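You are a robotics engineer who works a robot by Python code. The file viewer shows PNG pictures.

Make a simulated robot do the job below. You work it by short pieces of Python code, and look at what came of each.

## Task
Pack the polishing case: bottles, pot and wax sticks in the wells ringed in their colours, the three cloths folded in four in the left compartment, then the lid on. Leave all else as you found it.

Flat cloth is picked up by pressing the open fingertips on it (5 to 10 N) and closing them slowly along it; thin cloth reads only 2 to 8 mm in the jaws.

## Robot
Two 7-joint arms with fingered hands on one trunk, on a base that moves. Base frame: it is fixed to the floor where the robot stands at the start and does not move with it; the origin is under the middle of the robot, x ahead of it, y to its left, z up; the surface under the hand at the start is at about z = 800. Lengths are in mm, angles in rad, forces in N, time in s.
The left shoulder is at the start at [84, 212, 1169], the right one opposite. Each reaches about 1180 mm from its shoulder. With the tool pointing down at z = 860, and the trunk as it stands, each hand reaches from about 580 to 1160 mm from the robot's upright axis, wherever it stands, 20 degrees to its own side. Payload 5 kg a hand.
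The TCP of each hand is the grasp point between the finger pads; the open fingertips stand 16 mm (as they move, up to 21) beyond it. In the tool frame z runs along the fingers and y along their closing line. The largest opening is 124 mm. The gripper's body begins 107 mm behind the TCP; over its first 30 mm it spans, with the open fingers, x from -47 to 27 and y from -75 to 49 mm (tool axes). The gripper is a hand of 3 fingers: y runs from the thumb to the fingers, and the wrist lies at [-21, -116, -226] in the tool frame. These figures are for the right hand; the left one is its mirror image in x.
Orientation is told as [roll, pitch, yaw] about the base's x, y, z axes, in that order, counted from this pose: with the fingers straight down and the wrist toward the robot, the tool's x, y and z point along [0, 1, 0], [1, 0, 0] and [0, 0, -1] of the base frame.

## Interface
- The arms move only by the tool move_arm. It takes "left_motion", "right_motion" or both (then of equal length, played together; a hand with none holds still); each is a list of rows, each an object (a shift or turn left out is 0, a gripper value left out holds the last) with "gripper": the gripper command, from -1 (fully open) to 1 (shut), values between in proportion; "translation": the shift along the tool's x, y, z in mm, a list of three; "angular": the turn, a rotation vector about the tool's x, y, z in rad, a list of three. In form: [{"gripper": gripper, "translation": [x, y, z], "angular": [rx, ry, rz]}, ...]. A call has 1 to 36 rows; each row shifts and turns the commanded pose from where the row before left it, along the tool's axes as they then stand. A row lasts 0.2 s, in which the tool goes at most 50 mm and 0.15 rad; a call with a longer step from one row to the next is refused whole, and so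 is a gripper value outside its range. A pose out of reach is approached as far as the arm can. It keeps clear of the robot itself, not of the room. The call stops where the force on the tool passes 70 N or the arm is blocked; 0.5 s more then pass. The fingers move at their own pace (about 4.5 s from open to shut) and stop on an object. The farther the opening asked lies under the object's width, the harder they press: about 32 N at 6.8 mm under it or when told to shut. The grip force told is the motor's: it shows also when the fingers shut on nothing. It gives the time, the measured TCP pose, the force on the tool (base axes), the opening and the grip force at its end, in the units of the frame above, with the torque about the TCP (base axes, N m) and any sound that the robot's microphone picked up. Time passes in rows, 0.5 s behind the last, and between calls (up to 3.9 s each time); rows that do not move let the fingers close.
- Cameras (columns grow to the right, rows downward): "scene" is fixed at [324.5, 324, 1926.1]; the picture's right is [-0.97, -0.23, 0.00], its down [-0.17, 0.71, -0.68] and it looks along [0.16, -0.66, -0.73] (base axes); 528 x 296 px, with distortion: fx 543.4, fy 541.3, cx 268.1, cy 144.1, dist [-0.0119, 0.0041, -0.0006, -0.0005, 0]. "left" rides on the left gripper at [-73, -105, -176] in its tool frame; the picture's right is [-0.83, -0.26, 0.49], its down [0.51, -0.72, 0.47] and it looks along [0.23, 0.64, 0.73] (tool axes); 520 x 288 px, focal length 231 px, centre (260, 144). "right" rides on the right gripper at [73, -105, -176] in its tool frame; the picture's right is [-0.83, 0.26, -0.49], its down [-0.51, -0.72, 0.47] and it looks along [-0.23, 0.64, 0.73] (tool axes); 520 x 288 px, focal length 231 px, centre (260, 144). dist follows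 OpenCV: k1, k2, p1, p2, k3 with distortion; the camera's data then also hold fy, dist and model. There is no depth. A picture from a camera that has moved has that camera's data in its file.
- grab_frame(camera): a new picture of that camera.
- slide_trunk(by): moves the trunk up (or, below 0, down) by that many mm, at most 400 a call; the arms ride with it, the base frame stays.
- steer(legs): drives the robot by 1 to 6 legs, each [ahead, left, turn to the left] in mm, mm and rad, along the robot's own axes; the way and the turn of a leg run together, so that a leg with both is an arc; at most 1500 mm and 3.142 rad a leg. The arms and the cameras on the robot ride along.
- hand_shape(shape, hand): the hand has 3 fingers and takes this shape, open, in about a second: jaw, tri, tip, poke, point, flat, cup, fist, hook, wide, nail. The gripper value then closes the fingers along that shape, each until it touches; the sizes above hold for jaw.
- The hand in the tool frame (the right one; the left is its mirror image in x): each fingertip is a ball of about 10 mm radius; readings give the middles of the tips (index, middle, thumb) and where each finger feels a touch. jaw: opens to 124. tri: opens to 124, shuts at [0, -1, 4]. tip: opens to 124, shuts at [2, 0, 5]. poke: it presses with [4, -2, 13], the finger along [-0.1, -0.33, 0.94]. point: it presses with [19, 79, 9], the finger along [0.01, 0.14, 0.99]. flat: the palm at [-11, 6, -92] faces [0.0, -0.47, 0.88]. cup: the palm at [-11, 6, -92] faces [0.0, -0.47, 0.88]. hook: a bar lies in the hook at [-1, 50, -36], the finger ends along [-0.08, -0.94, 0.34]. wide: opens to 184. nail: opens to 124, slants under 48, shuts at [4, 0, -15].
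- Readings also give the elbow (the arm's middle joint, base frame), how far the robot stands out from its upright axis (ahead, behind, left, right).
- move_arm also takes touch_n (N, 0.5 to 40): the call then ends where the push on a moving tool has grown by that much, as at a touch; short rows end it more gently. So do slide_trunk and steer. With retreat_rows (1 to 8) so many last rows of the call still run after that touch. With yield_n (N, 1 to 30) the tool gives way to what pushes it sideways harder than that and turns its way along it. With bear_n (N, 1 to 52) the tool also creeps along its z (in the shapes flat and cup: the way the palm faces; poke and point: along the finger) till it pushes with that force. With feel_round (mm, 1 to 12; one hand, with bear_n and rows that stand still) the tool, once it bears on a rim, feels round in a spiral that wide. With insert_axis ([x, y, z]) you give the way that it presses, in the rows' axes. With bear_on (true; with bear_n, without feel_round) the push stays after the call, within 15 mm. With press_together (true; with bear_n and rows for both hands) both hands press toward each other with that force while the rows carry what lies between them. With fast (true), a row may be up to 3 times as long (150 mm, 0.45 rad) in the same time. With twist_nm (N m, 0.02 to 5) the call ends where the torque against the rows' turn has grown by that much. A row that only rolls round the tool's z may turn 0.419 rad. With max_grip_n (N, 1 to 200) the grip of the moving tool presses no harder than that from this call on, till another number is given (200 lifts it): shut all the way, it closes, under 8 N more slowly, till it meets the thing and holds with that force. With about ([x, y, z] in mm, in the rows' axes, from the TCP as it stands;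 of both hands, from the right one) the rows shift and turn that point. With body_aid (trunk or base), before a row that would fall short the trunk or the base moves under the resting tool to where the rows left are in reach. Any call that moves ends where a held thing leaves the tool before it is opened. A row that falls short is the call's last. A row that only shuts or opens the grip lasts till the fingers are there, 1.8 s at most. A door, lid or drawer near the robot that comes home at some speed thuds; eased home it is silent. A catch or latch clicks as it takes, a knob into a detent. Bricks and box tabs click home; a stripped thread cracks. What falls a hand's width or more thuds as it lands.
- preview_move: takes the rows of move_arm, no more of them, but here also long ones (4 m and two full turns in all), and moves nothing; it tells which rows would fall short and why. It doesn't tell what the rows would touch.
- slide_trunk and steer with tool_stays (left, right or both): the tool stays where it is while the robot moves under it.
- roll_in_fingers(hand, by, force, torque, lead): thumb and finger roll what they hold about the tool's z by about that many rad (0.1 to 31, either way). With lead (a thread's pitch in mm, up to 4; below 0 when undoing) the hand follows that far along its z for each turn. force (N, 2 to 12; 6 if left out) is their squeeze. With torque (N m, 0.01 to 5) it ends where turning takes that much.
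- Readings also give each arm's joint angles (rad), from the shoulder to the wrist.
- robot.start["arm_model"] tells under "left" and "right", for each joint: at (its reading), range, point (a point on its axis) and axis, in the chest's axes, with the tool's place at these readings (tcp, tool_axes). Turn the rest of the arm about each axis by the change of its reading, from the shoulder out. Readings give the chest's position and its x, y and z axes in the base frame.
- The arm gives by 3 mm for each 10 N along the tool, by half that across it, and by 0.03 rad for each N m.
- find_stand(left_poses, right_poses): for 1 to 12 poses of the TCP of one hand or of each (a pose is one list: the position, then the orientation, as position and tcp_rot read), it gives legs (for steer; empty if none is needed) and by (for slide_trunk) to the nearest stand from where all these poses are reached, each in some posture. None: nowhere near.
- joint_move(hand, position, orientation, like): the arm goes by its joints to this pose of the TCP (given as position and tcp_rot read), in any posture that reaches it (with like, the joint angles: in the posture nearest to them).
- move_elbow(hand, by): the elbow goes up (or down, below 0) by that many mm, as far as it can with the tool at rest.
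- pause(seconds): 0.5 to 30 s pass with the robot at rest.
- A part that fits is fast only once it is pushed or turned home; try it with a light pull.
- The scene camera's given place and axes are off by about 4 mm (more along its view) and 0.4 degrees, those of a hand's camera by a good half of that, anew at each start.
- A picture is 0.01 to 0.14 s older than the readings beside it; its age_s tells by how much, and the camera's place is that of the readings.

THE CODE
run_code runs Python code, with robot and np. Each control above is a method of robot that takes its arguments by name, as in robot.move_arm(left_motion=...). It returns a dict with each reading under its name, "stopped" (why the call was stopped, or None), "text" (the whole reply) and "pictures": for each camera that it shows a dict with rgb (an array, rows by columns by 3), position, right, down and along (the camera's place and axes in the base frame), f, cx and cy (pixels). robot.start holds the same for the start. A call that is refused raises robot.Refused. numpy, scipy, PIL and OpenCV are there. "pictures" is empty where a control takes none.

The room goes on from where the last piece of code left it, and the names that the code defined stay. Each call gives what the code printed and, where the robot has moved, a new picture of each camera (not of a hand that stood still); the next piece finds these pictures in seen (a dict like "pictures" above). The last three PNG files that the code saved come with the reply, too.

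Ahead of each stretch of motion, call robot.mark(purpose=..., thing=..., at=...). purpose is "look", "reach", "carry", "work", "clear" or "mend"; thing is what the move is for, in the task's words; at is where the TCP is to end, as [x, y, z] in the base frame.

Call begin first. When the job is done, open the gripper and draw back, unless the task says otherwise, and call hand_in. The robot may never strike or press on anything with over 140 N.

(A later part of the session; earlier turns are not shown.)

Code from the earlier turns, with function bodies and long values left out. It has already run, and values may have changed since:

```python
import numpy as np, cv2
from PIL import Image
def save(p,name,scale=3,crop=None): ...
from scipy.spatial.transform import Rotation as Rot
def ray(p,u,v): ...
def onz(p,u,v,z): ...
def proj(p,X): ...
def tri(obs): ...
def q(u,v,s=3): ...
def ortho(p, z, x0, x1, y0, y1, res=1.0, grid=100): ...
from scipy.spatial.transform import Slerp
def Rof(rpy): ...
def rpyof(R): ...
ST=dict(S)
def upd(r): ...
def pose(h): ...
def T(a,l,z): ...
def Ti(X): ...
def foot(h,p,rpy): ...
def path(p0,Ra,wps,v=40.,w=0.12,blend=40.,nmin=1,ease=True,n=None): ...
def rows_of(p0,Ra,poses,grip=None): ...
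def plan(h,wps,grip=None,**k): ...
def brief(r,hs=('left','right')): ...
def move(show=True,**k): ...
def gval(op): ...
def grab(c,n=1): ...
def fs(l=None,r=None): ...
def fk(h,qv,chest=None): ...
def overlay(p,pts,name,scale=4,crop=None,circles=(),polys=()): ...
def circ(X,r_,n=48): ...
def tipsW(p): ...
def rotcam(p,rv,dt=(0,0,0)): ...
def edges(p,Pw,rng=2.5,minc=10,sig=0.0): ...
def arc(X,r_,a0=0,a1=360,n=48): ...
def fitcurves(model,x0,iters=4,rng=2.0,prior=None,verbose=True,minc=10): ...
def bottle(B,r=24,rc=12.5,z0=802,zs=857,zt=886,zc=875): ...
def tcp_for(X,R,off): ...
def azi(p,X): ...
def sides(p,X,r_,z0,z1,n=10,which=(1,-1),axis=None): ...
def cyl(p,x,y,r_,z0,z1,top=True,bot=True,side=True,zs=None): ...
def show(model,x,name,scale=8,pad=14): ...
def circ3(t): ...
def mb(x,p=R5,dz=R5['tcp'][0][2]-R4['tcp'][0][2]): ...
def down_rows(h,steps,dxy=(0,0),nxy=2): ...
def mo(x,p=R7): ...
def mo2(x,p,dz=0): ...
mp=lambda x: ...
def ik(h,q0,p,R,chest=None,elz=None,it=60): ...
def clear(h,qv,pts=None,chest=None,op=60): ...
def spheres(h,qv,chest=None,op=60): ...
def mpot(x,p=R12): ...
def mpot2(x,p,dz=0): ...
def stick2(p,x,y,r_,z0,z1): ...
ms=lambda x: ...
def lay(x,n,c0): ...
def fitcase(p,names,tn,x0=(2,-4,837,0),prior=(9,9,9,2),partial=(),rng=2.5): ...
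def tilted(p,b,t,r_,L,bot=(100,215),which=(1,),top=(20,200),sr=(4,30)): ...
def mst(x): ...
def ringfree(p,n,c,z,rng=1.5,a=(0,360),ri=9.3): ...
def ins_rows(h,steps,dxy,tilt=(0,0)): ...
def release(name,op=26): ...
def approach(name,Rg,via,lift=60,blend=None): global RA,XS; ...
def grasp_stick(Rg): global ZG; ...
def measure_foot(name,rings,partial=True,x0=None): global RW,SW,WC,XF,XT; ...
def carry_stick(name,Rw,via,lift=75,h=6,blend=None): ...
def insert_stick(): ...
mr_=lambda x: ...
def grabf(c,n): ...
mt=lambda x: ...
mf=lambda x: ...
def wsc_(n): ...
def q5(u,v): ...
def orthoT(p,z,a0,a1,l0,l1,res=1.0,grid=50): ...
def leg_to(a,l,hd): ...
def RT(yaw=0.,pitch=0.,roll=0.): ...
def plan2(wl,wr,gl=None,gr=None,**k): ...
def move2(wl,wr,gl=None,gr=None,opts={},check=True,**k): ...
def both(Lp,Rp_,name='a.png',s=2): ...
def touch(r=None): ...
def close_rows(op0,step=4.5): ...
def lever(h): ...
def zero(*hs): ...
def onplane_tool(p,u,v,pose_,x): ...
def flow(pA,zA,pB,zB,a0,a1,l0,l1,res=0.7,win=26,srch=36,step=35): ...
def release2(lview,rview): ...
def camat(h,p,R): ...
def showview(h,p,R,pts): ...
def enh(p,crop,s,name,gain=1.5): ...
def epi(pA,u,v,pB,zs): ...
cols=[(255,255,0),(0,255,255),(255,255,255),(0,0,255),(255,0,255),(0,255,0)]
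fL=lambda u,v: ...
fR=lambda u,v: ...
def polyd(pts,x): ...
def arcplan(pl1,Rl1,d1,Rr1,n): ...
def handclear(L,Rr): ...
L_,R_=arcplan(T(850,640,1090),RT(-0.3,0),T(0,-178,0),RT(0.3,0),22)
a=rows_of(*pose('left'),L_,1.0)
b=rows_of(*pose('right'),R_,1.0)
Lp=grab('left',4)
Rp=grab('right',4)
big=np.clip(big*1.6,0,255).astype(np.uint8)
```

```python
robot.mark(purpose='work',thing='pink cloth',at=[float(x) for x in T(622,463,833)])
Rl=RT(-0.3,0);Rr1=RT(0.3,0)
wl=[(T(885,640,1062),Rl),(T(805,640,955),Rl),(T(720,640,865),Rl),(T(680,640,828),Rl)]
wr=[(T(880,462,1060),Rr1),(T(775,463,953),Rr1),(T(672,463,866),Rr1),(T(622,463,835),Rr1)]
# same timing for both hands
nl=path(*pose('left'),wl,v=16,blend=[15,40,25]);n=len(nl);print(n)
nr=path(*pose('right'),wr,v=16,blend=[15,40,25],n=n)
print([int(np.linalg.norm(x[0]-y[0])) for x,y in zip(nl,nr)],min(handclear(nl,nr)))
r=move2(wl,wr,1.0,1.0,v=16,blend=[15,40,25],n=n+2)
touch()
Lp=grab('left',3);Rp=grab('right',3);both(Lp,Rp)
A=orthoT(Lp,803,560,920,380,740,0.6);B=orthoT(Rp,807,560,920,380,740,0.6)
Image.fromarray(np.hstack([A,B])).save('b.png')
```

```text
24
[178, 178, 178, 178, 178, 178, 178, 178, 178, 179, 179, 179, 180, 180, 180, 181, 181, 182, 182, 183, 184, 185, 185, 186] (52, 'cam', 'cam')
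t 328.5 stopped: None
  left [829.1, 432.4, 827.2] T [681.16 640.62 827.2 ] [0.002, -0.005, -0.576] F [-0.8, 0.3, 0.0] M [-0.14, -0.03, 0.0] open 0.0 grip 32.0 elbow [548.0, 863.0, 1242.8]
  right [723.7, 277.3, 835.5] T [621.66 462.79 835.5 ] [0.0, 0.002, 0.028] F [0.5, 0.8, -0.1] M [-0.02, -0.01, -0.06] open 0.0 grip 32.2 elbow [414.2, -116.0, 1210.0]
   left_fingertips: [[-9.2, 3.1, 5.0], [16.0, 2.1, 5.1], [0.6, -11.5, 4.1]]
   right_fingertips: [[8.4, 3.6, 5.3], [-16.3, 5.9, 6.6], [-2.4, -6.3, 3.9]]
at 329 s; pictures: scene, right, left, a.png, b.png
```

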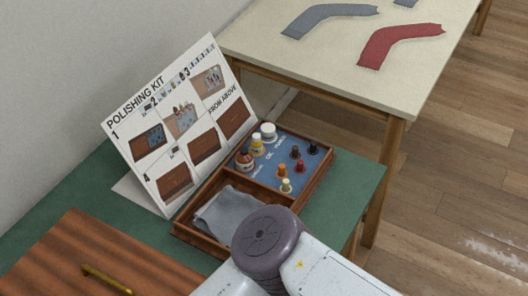

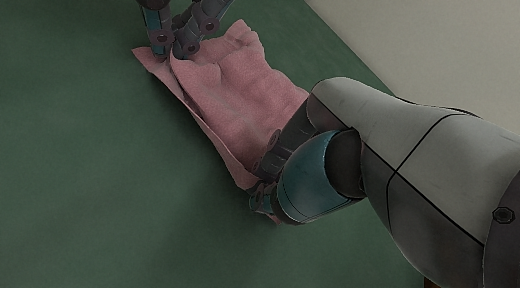

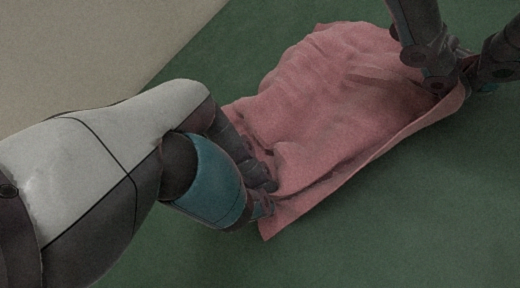

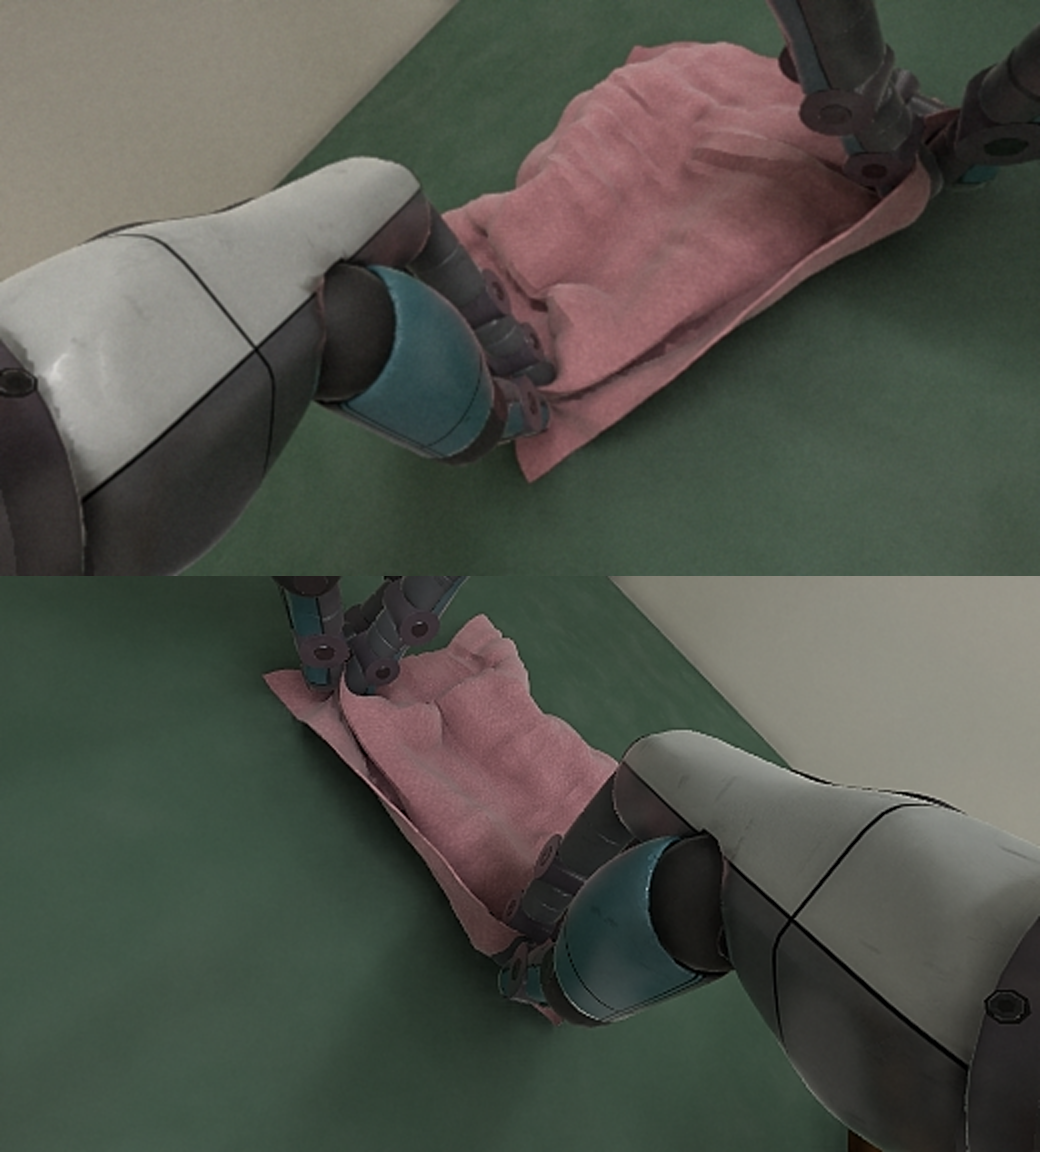

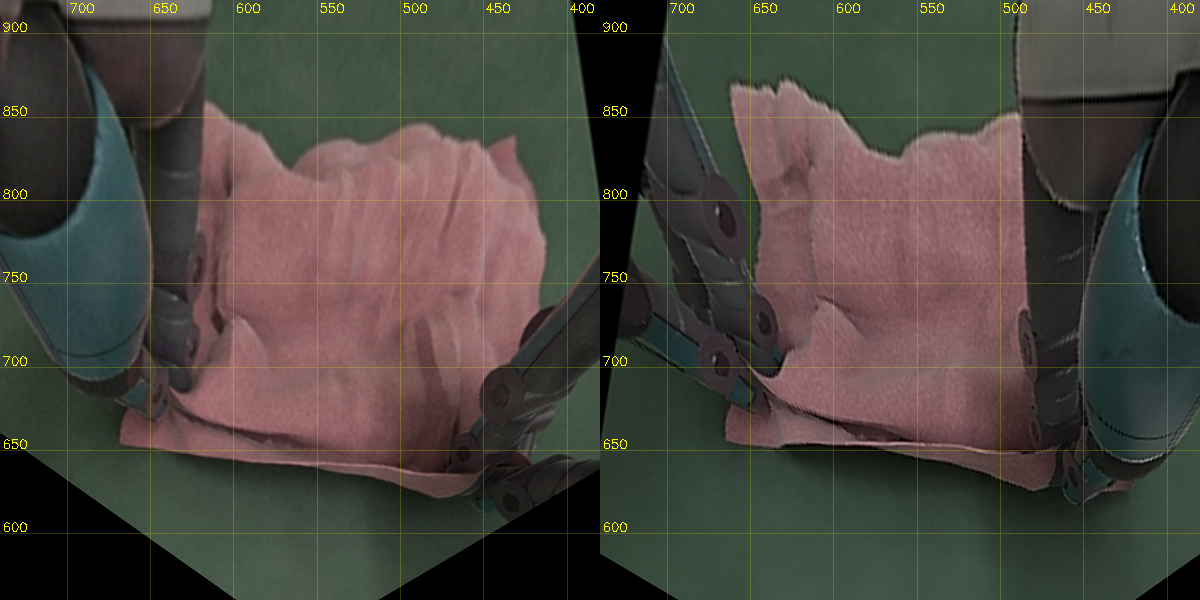

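```python
robot.mark(purpose='work',thing='pink cloth',at=[float(x) for x in T(652,646,817)])
p,R=pose('left')
r=move(left_motion=plan('left',[(T(678,641,821),R)],1.0,n=2,ease=False)+[dict()]);zero('left')
d=R.T@T(-28,5,0)
rows=[dict(),dict(),dict()]+[dict(translation=[float(d[0]/11),float(d[1]/11),0.],gripper=gval(58)) for i in range(11)]
r=move(left_motion=rows,bear_n=3.5);touch();print(lever('left'))
Lp=grab('left',3);Rp=grab('right',3);both(Lp,Rp)
A=orthoT(Lp,803,560,920,380,740,0.6);B=orthoT(Rp,807,560,920,380,740,0.6)
Image.fromarray(np.hstack([A,B])).save('b.png')
```

```text
t 329.3 stopped: None
  left [826.6, 433.5, 821.2] T [678.46 641.01 821.2 ] [0.002, -0.005, -0.576] F [-0.4, -0.1, 0.9] M [-0.13, -0.02, 0.02] open 0.0 grip 31.9 elbow [546.1, 863.0, 1240.0]
t 332.7 stopped: None
  left [801.5, 446.3, 815.3] T [650.83 646.54 815.3 ] [0.003, -0.009, -0.578] F [0.9, -0.2, 4.7] M [-0.13, -0.1, -0.03] open 58.2 grip 0.0 elbow [530.9, 880.0, 1235.9]
   left_fingertips: [[-7.9, 38.8, 5.5], [16.0, 38.3, 4.6], [-0.5, -38.9, 3.2]]
   left_touch: [-, -, [-5.9, -44.2, 16.0]]
   right_fingertips: [[8.4, 3.6, 5.3], [-16.3, 5.9, 6.6], [-2.4, -6.3, 3.9]]
[ 8.89 13.07  3.79]
at 333 s; pictures: scene, left, a.png, b.png
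```

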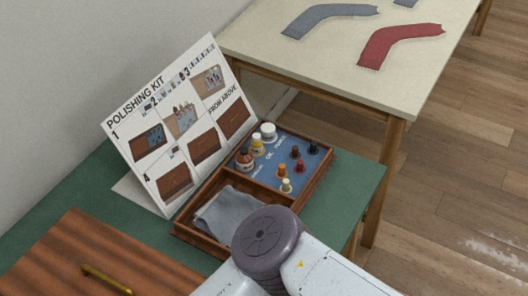

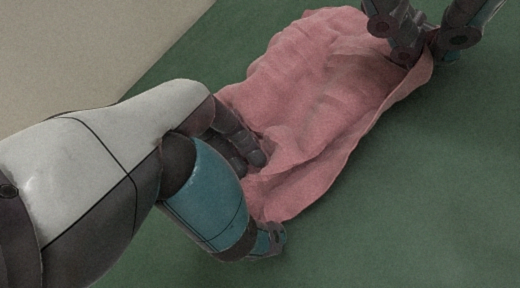

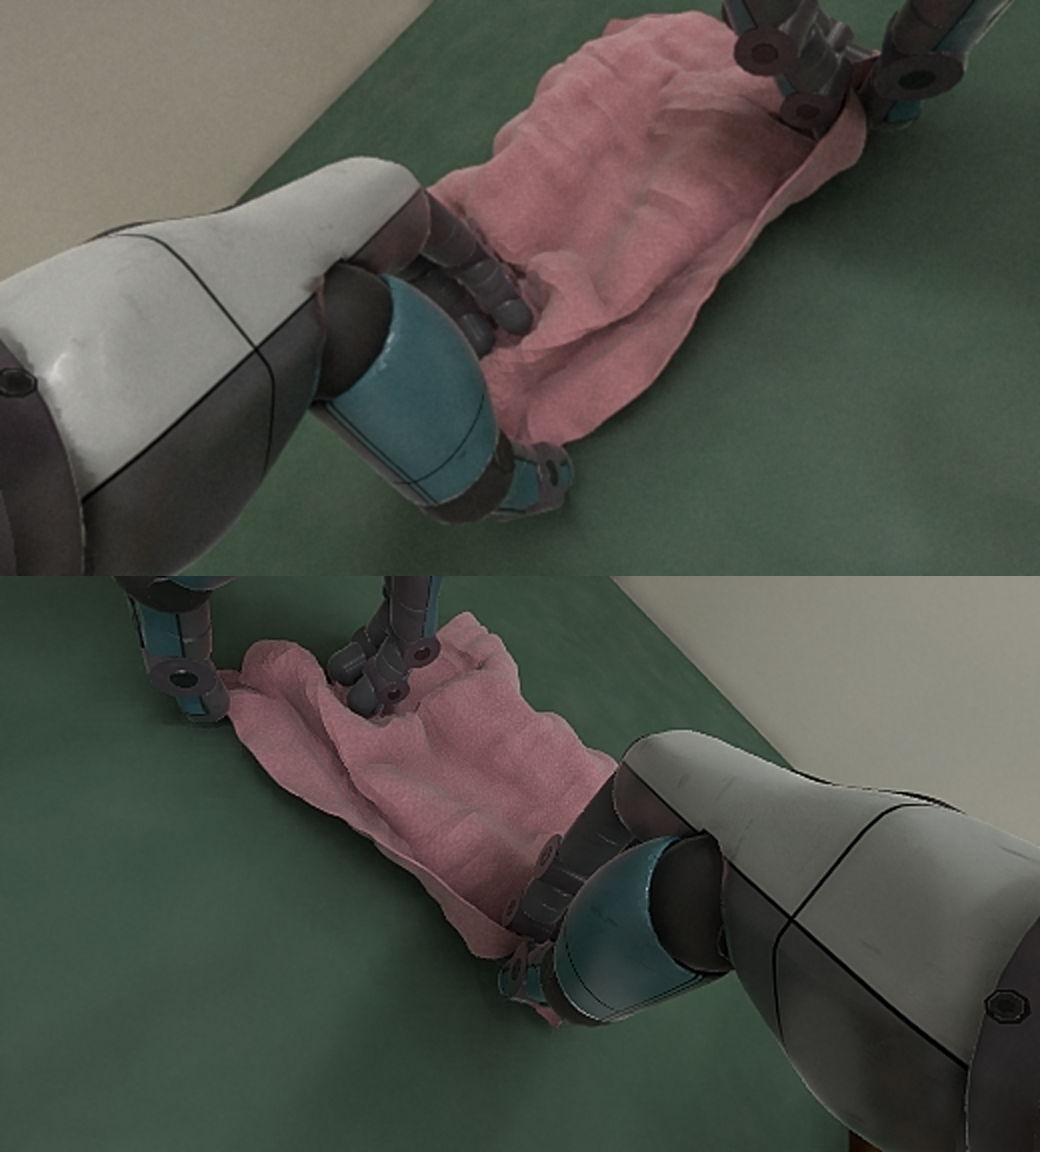

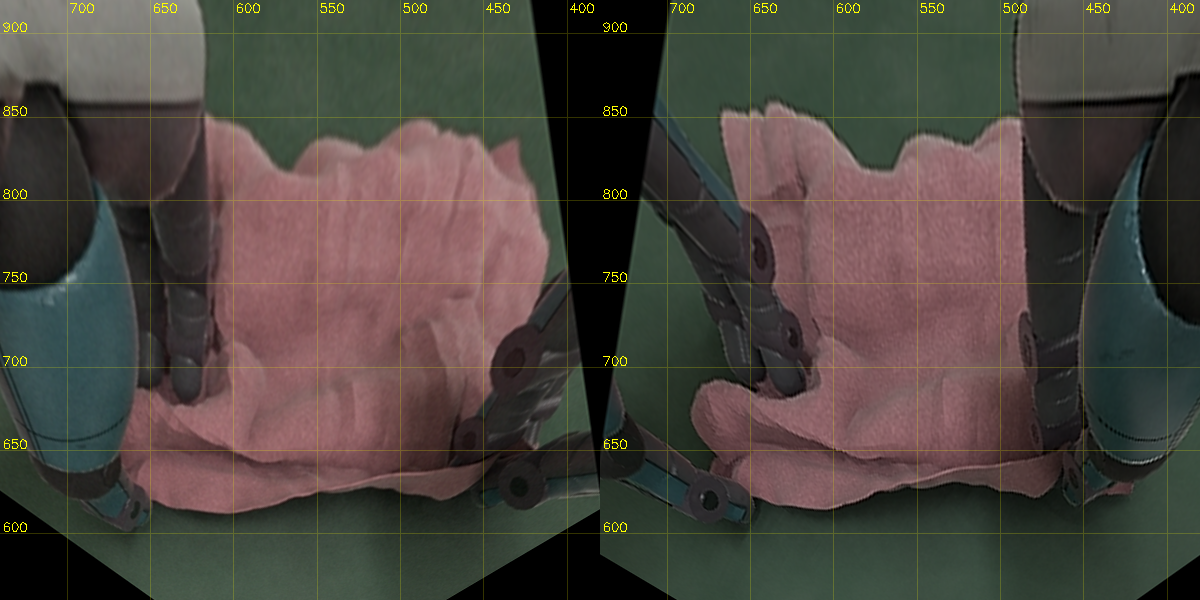

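```python
robot.mark(purpose='clear',thing='pink cloth',at=[float(x) for x in T(705,405,930)])
pl,Rl=pose('left');pr,Rr1=pose('right')
r=move2([(pl+T(0,0,32),Rl)],[(pr+T(-12,-3,3),Rr1)],gval(58),gval(58),n=6,ease=False)
r=move2([(pl+T(5,5,60),Rl),(T(705,680,930),RT(-0.12,0.03))],[(pr+T(-14,-5,50),Rr1),(T(705,405,930),RT(0.12,0.03))],gval(58),gval(58),v=24,blend=20)
Lp=grab('left',6);Rp=grab('right',6);both(Lp,Rp)
A=orthoT(Lp,805,560,920,360,720,0.55);B=orthoT(Rp,810,560,920,360,720,0.55)
Image.fromarray(np.hstack([A,B])).save('b.png')
```

```text
t 334.4 stopped: None
  left [799.8, 446.3, 844.5] T [649.19 646.08 844.5 ] [0.002, -0.005, -0.578] F [-0.5, 0.2, -0.5] M [-0.05, -0.09, 0.02] open 58.2 grip 0.1 elbow [529.0, 888.0, 1249.9]
  right [711.5, 276.8, 838.2] T [610.05 459.01 838.2 ] [0.0, 0.002, 0.03] F [0.0, 0.6, 0.3] M [-0.11, 0.03, -0.05] open 58.0 grip 0.0 elbow [408.8, -122.0, 1209.1]
t 336.6 stopped: None
  left [863.5, 463.7, 930.2] T [705.81 680.06 930.2 ] [-0.002, 0.029, -0.389] F [-0.2, 0.5, 0.1] M [-0.09, -0.03, -0.02] open 58.2 grip 0.1 elbow [545.1, 883.9, 1288.0]
  right [787.8, 199.6, 930.0] T [704.4  405.33 930.  ] [0.005, 0.028, -0.152] F [0.2, 0.3, 0.3] M [-0.06, 0.05, -0.02] open 58.0 grip 0.0 elbow [413.0, -145.0, 1270.2]
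at 337 s; pictures: scene, right, left, a.png, b.png
```

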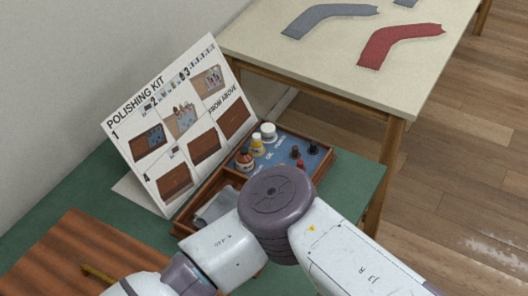

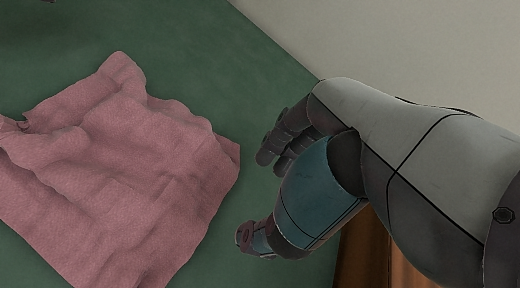

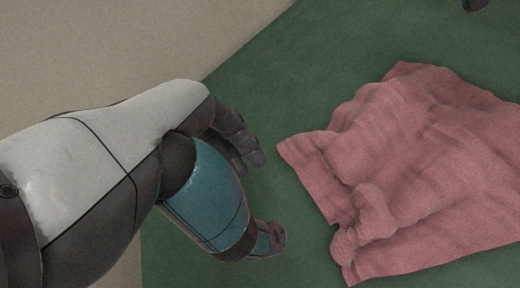

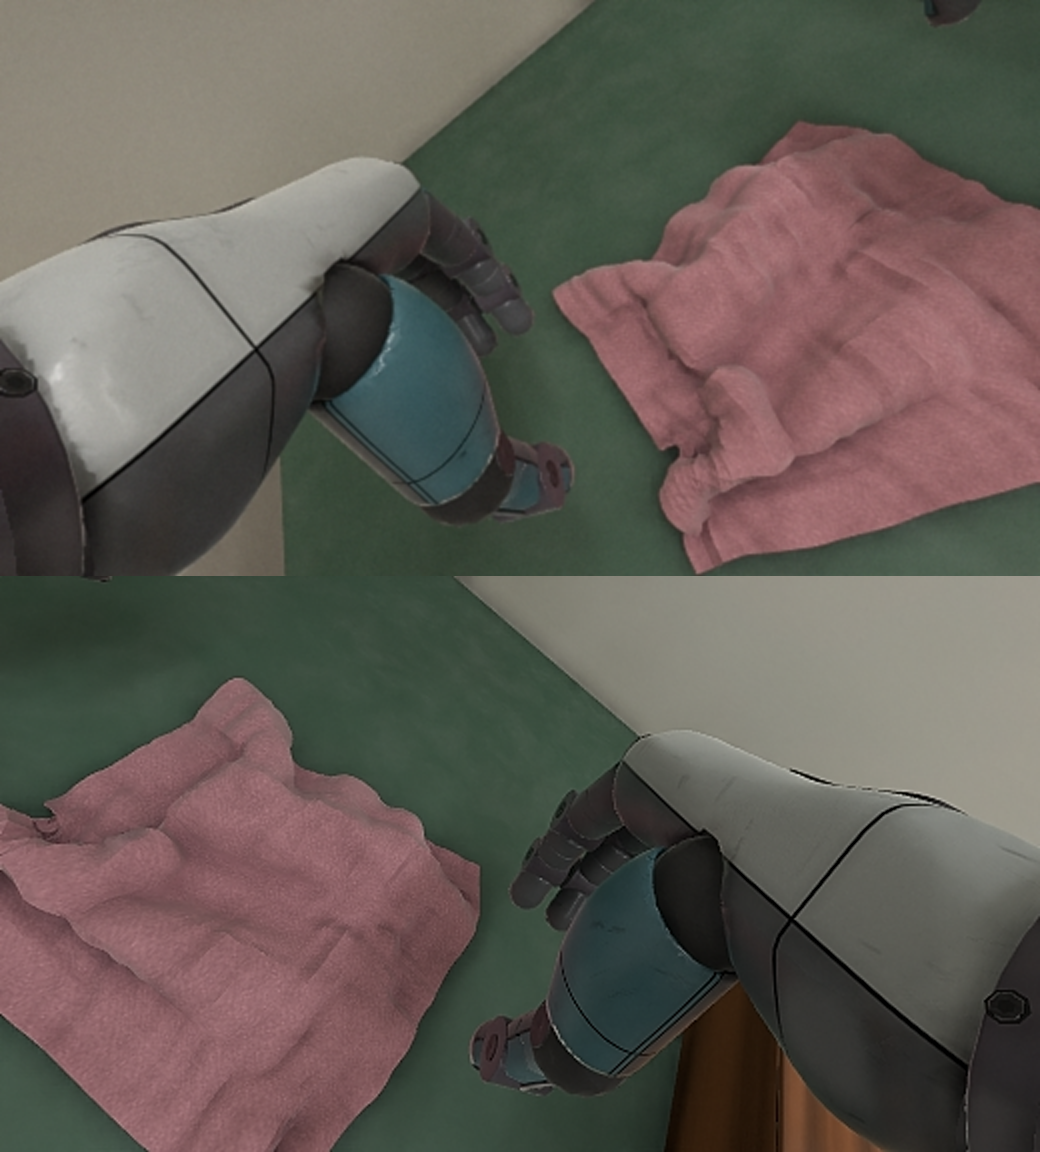

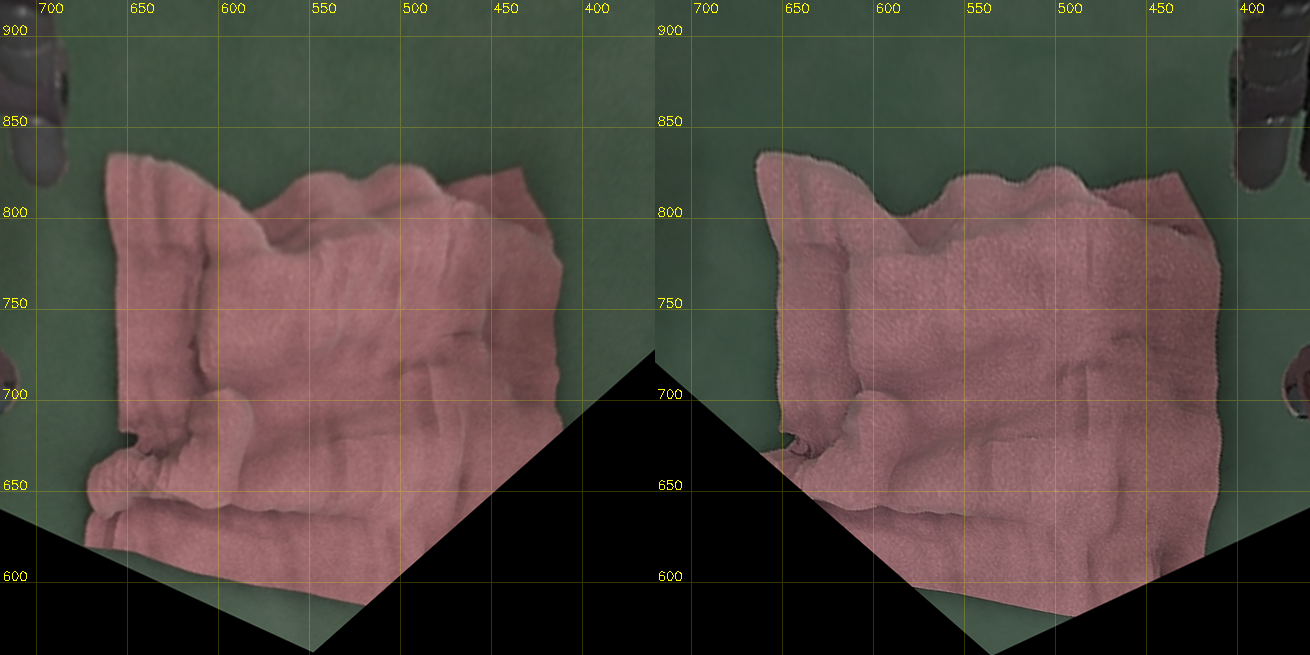

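```python
Lp=grab('left',12);Rp=grab('right',12)
enh(Lp,(290,150,430,288),7,'a.png',1.7);enh(Rp,(0,70,130,200),7,'b.png',1.7)
```

```text
at 337 s; pictures: a.png, b.png
```

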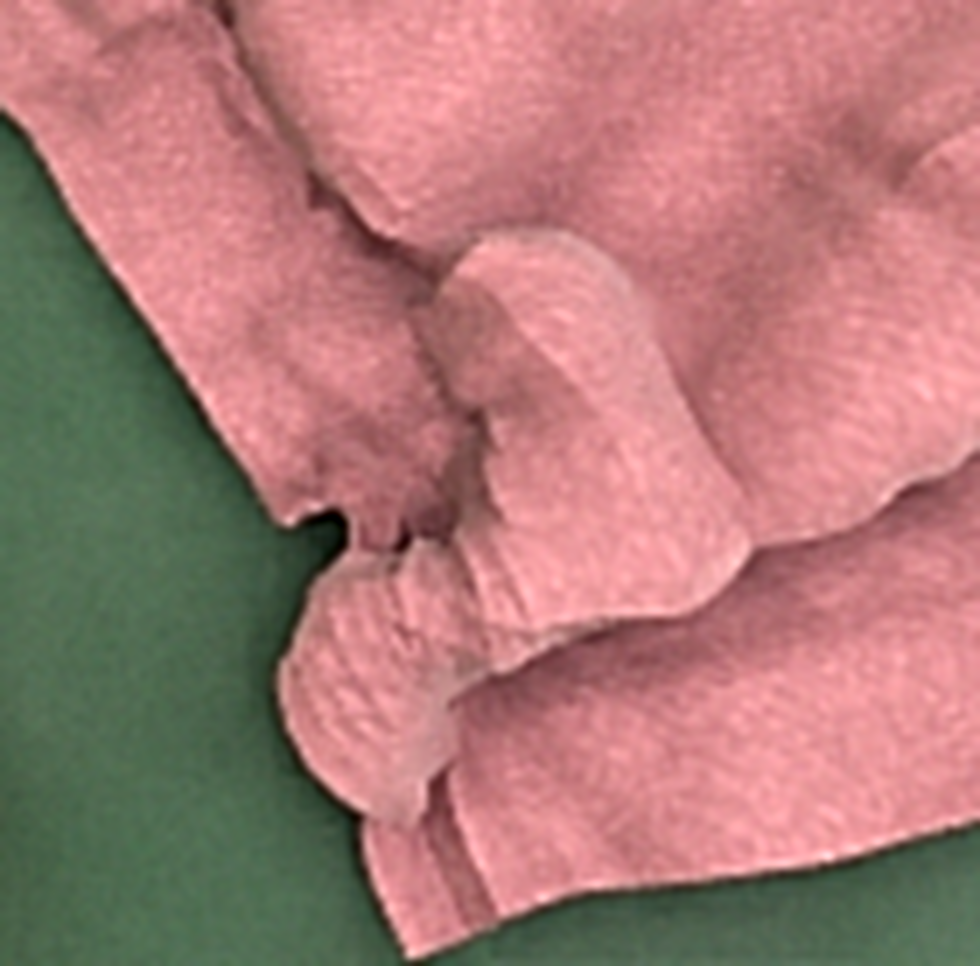

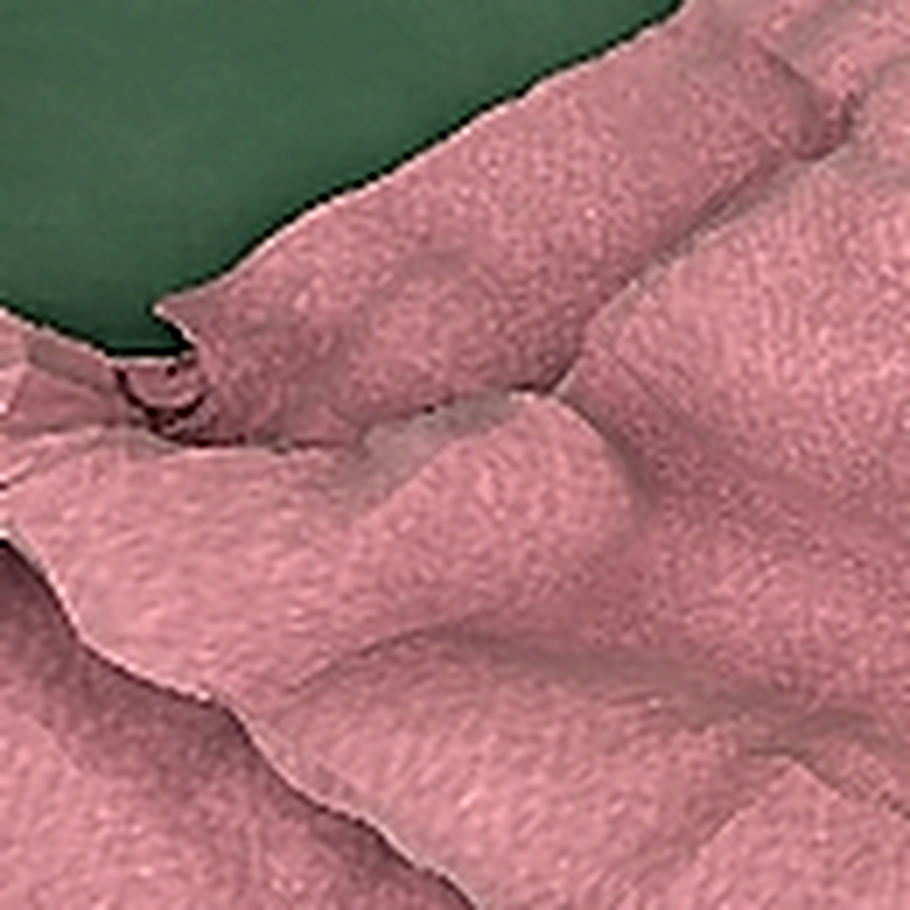

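```python
robot.mark(purpose='work',thing='pink cloth',at=[float(x) for x in T(672,618,816)])
Rl=RT(-0.12,-0.008)
r=move2([(T(672,618,868),Rl),(T(672,618,826),Rl)],[(T(690,425,885),RT(0.12,0.02)),(T(688,440,862),RT(0.12,0.0))],gval(76),gval(58),v=22,blend=25)
zero('left')
r=move(left_motion=[dict()]*7,bear_n=6);print(lever('left'));touch()
Lp=grab('left',3);Rp=grab('right',3);both(Lp,Rp)
```

```text
t 338.7 stopped: None
  left [814.6, 414.1, 826.3] T [672.15 619.08 826.3 ] [0.004, -0.005, -0.396] F [-0.1, 0.6, 0.0] M [-0.1, -0.03, -0.03] open 73.5 grip 0.1 elbow [548.9, 851.0, 1224.0]
  right [781.8, 236.7, 862.7] T [688.58 439.42 862.7 ] [-0.005, 0.002, -0.153] F [0.6, 0.1, 0.4] M [-0.02, 0.12, 0.0] open 58.0 grip 0.0 elbow [424.1, -111.0, 1225.0]
t 340.7 stopped: None
  left [814.1, 413.4, 815.7] T [671.86 618.27 815.7 ] [0.002, -0.005, -0.398] F [-0.1, 1.2, 8.6] M [-0.07, 0.15, -0.01] open 77.3 grip 0.1 elbow [548.0, 848.0, 1218.0]
[ -5.88 -20.32   8.6 ]
   left_fingertips: [[-8.2, 46.9, 5.3], [15.4, 48.0, 5.0], [0.0, -48.4, 4.3]]
   right_fingertips: [[8.1, 39.4, 4.7], [-15.8, 39.7, 4.1], [0.2, -40.1, 3.8]]
at 341 s; pictures: scene, right, left, a.png
```

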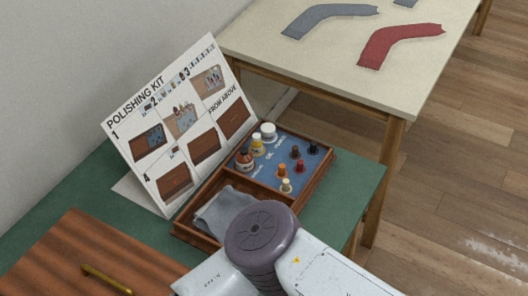

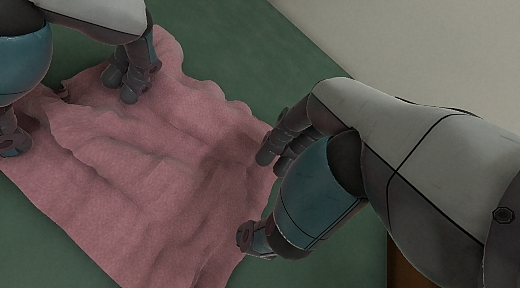

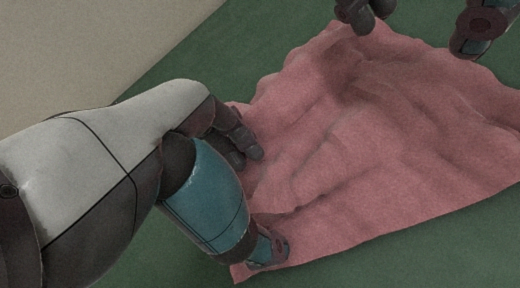

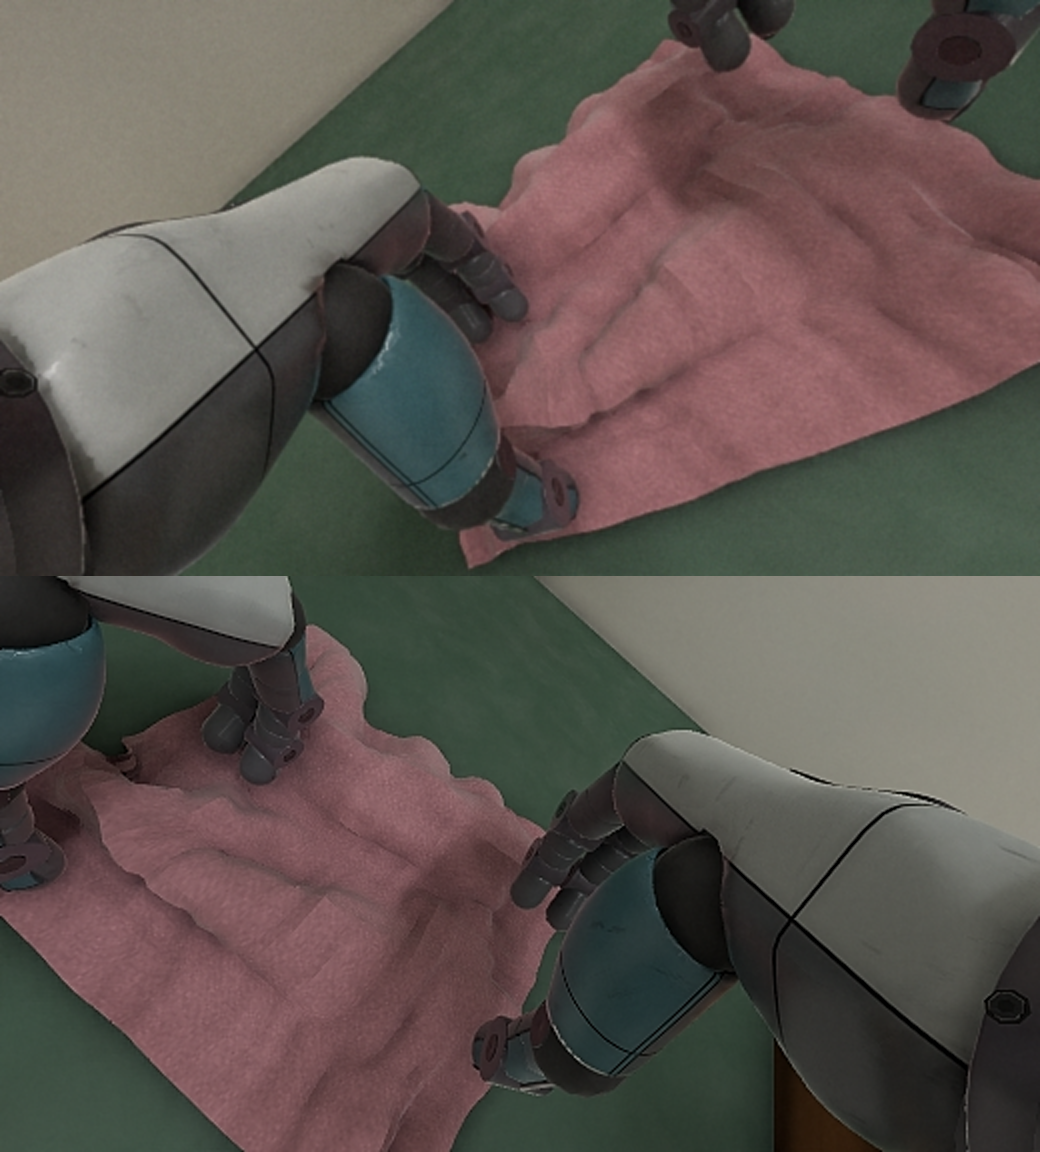

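```python
rows=[dict(translation=[0,-2.6,0],gripper=gval(77+5*(i+1))) for i in range(7)]+[dict()]
r=move(left_motion=rows,bear_n=6);print(lever('left'));touch()
Lp=grab('left',3);Rp=grab('right',3);both(Lp,Rp)
A=orthoT(Lp,805,530,890,360,720,0.55);B=orthoT(Rp,810,530,890,360,720,0.55)
Image.fromarray(np.hstack([A,B])).save('b.png')
```

```text
t 342.8 stopped: None
  left [797.2, 420.9, 814.4] T [653.56 620.92 814.4 ] [0.005, -0.01, -0.398] F [-0.1, 0.4, 5.8] M [-0.09, -0.15, -0.05] open 113.4 grip 0.0 elbow [539.0, 859.1, 1216.1]
[ 9.98 18.07  5.8 ]
   left_fingertips: [[-7.5, 66.1, 5.9], [15.2, 68.6, 5.1], [0.2, -69.6, 3.4]]
   right_fingertips: [[8.1, 39.4, 4.7], [-15.8, 39.7, 4.1], [0.2, -40.1, 3.8]]
at 343 s; pictures: scene, left, a.png, b.png
```

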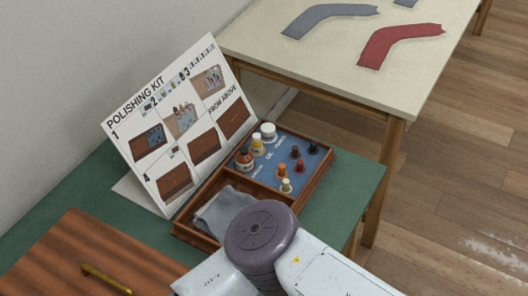

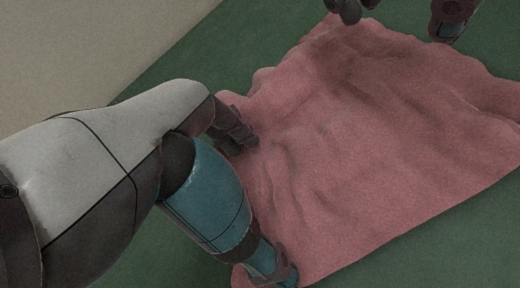

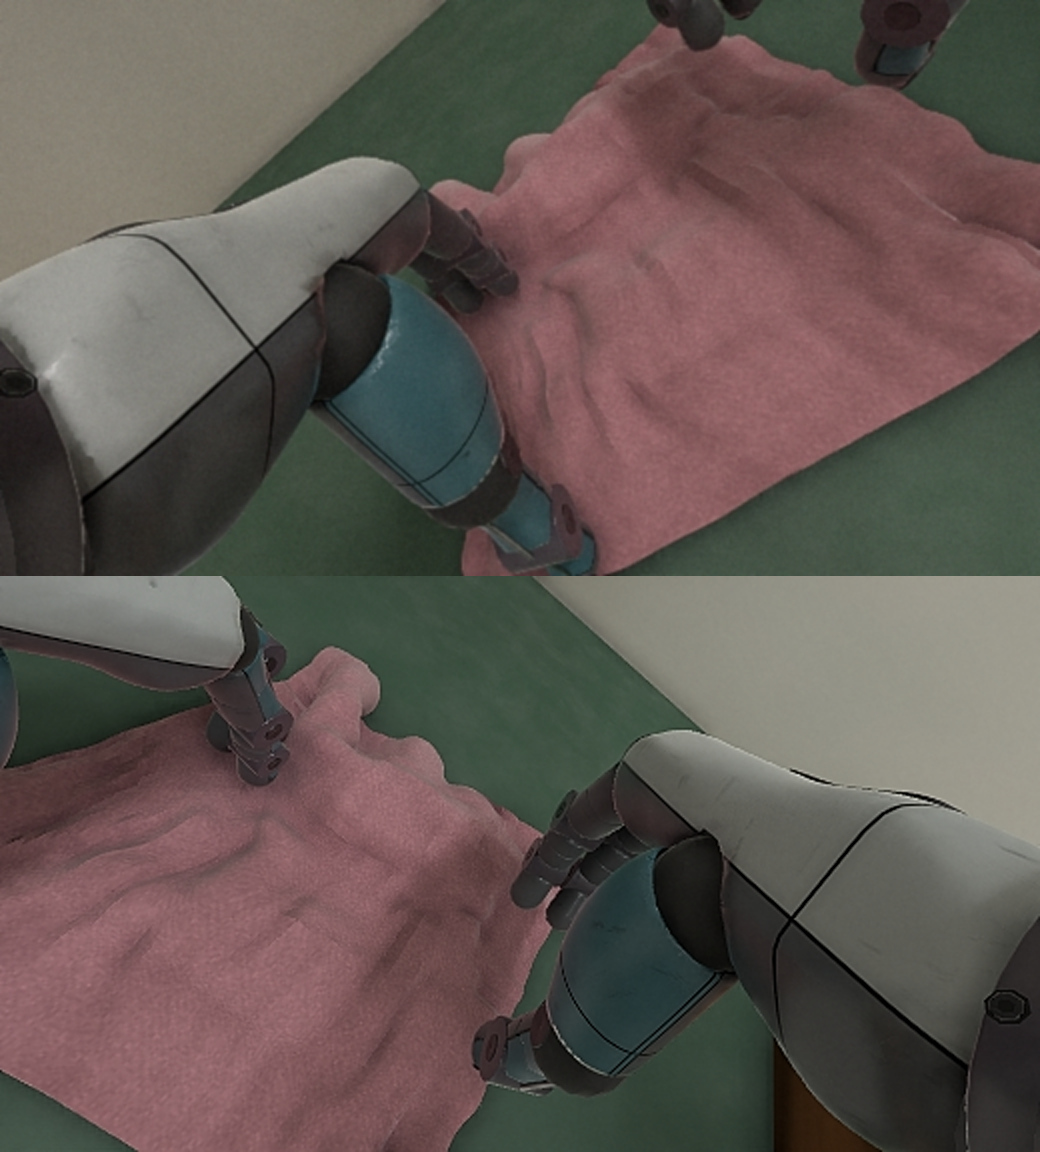

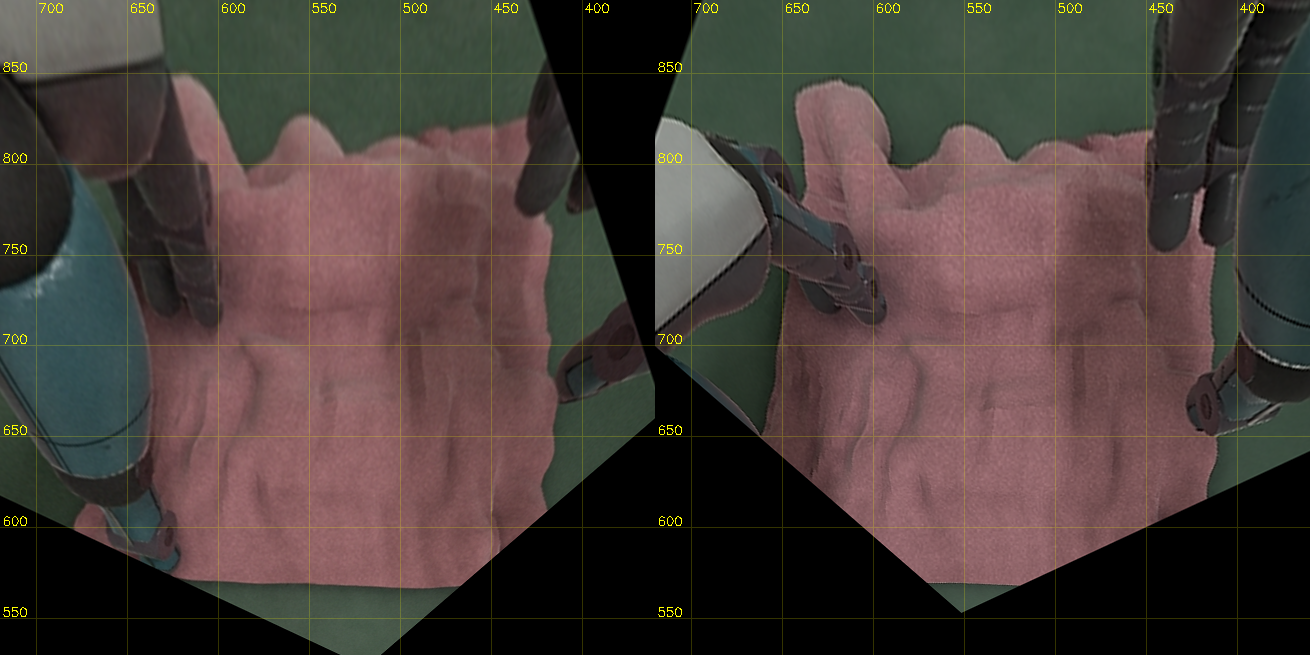

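```python
robot.mark(purpose='reach',thing='pink cloth',at=[float(x) for x in T(689,441,821)])
pl,Rl=pose('left')
RLf=RT(-0.2,0.0);RRf=RT(0.2,-0.003)
wl=[(pl+T(2,0,32),Rl),(T(697,620,850),RLf),(T(697,620,836),RLf)]
wr=[(T(689,441,840),RRf)]
gl=[None,gval(100)]+[gval(58)]*10
a,b=plan2(wl,wr,gl,gval(58),n=12,blend=12)
pv=robot.preview_move(left_motion=a,right_motion=b)['text'];print(pv)
print(handclear(path(*pose('left'),wl,n=12),path(*pose('right'),wr,n=12))[-1])
if 'every row' in pv:
    r=move(left_motion=a,right_motion=b);touch()
    Lp=grab('left',3);Rp=grab('right',3);both(Lp,Rp)
    A=orthoT(Lp,805,530,890,360,720,0.55);B=orthoT(Rp,810,530,890,360,720,0.55)
    Image.fromarray(np.hstack([A,B])).save('b.png')
```

```text
every row is in reach
left fingertips at the last pose, as now bent (base frame): [[894.0, 371.0, 828.0], [907.0, 390.0, 829.0], [778.0, 440.0, 831.0]]
right fingertips at the last pose, as now bent (base frame): [[822.0, 244.0, 835.0], [820.0, 220.0, 835.0], [743.0, 242.0, 836.0]]
(30, 'cam', 'cam')
t 345.8 stopped: None
  left [839.1, 408.0, 833.5] T [697.39 619.84 833.5 ] [0.0, 0.0, -0.473] F [-0.1, 0.7, 0.1] M [-0.09, -0.01, -0.02] open 56.9 grip 0.1 elbow [558.0, 841.9, 1230.9]
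  right [783.4, 238.5, 840.3] T [689.63 441.59 840.3 ] [0.0, -0.005, -0.08] F [0.0, 0.3, 0.3] M [-0.06, 0.01, -0.02] open 58.0 grip 0.0 elbow [422.2, -111.1, 1217.2]
   left_fingertips: [[-8.5, 37.5, 5.0], [14.7, 39.0, 3.5], [-0.3, -40.0, 3.8]]
   right_fingertips: [[8.1, 39.4, 4.7], [-15.8, 39.7, 4.1], [0.2, -40.1, 3.8]]
at 346 s; pictures: scene, right, left, a.png, b.png
```

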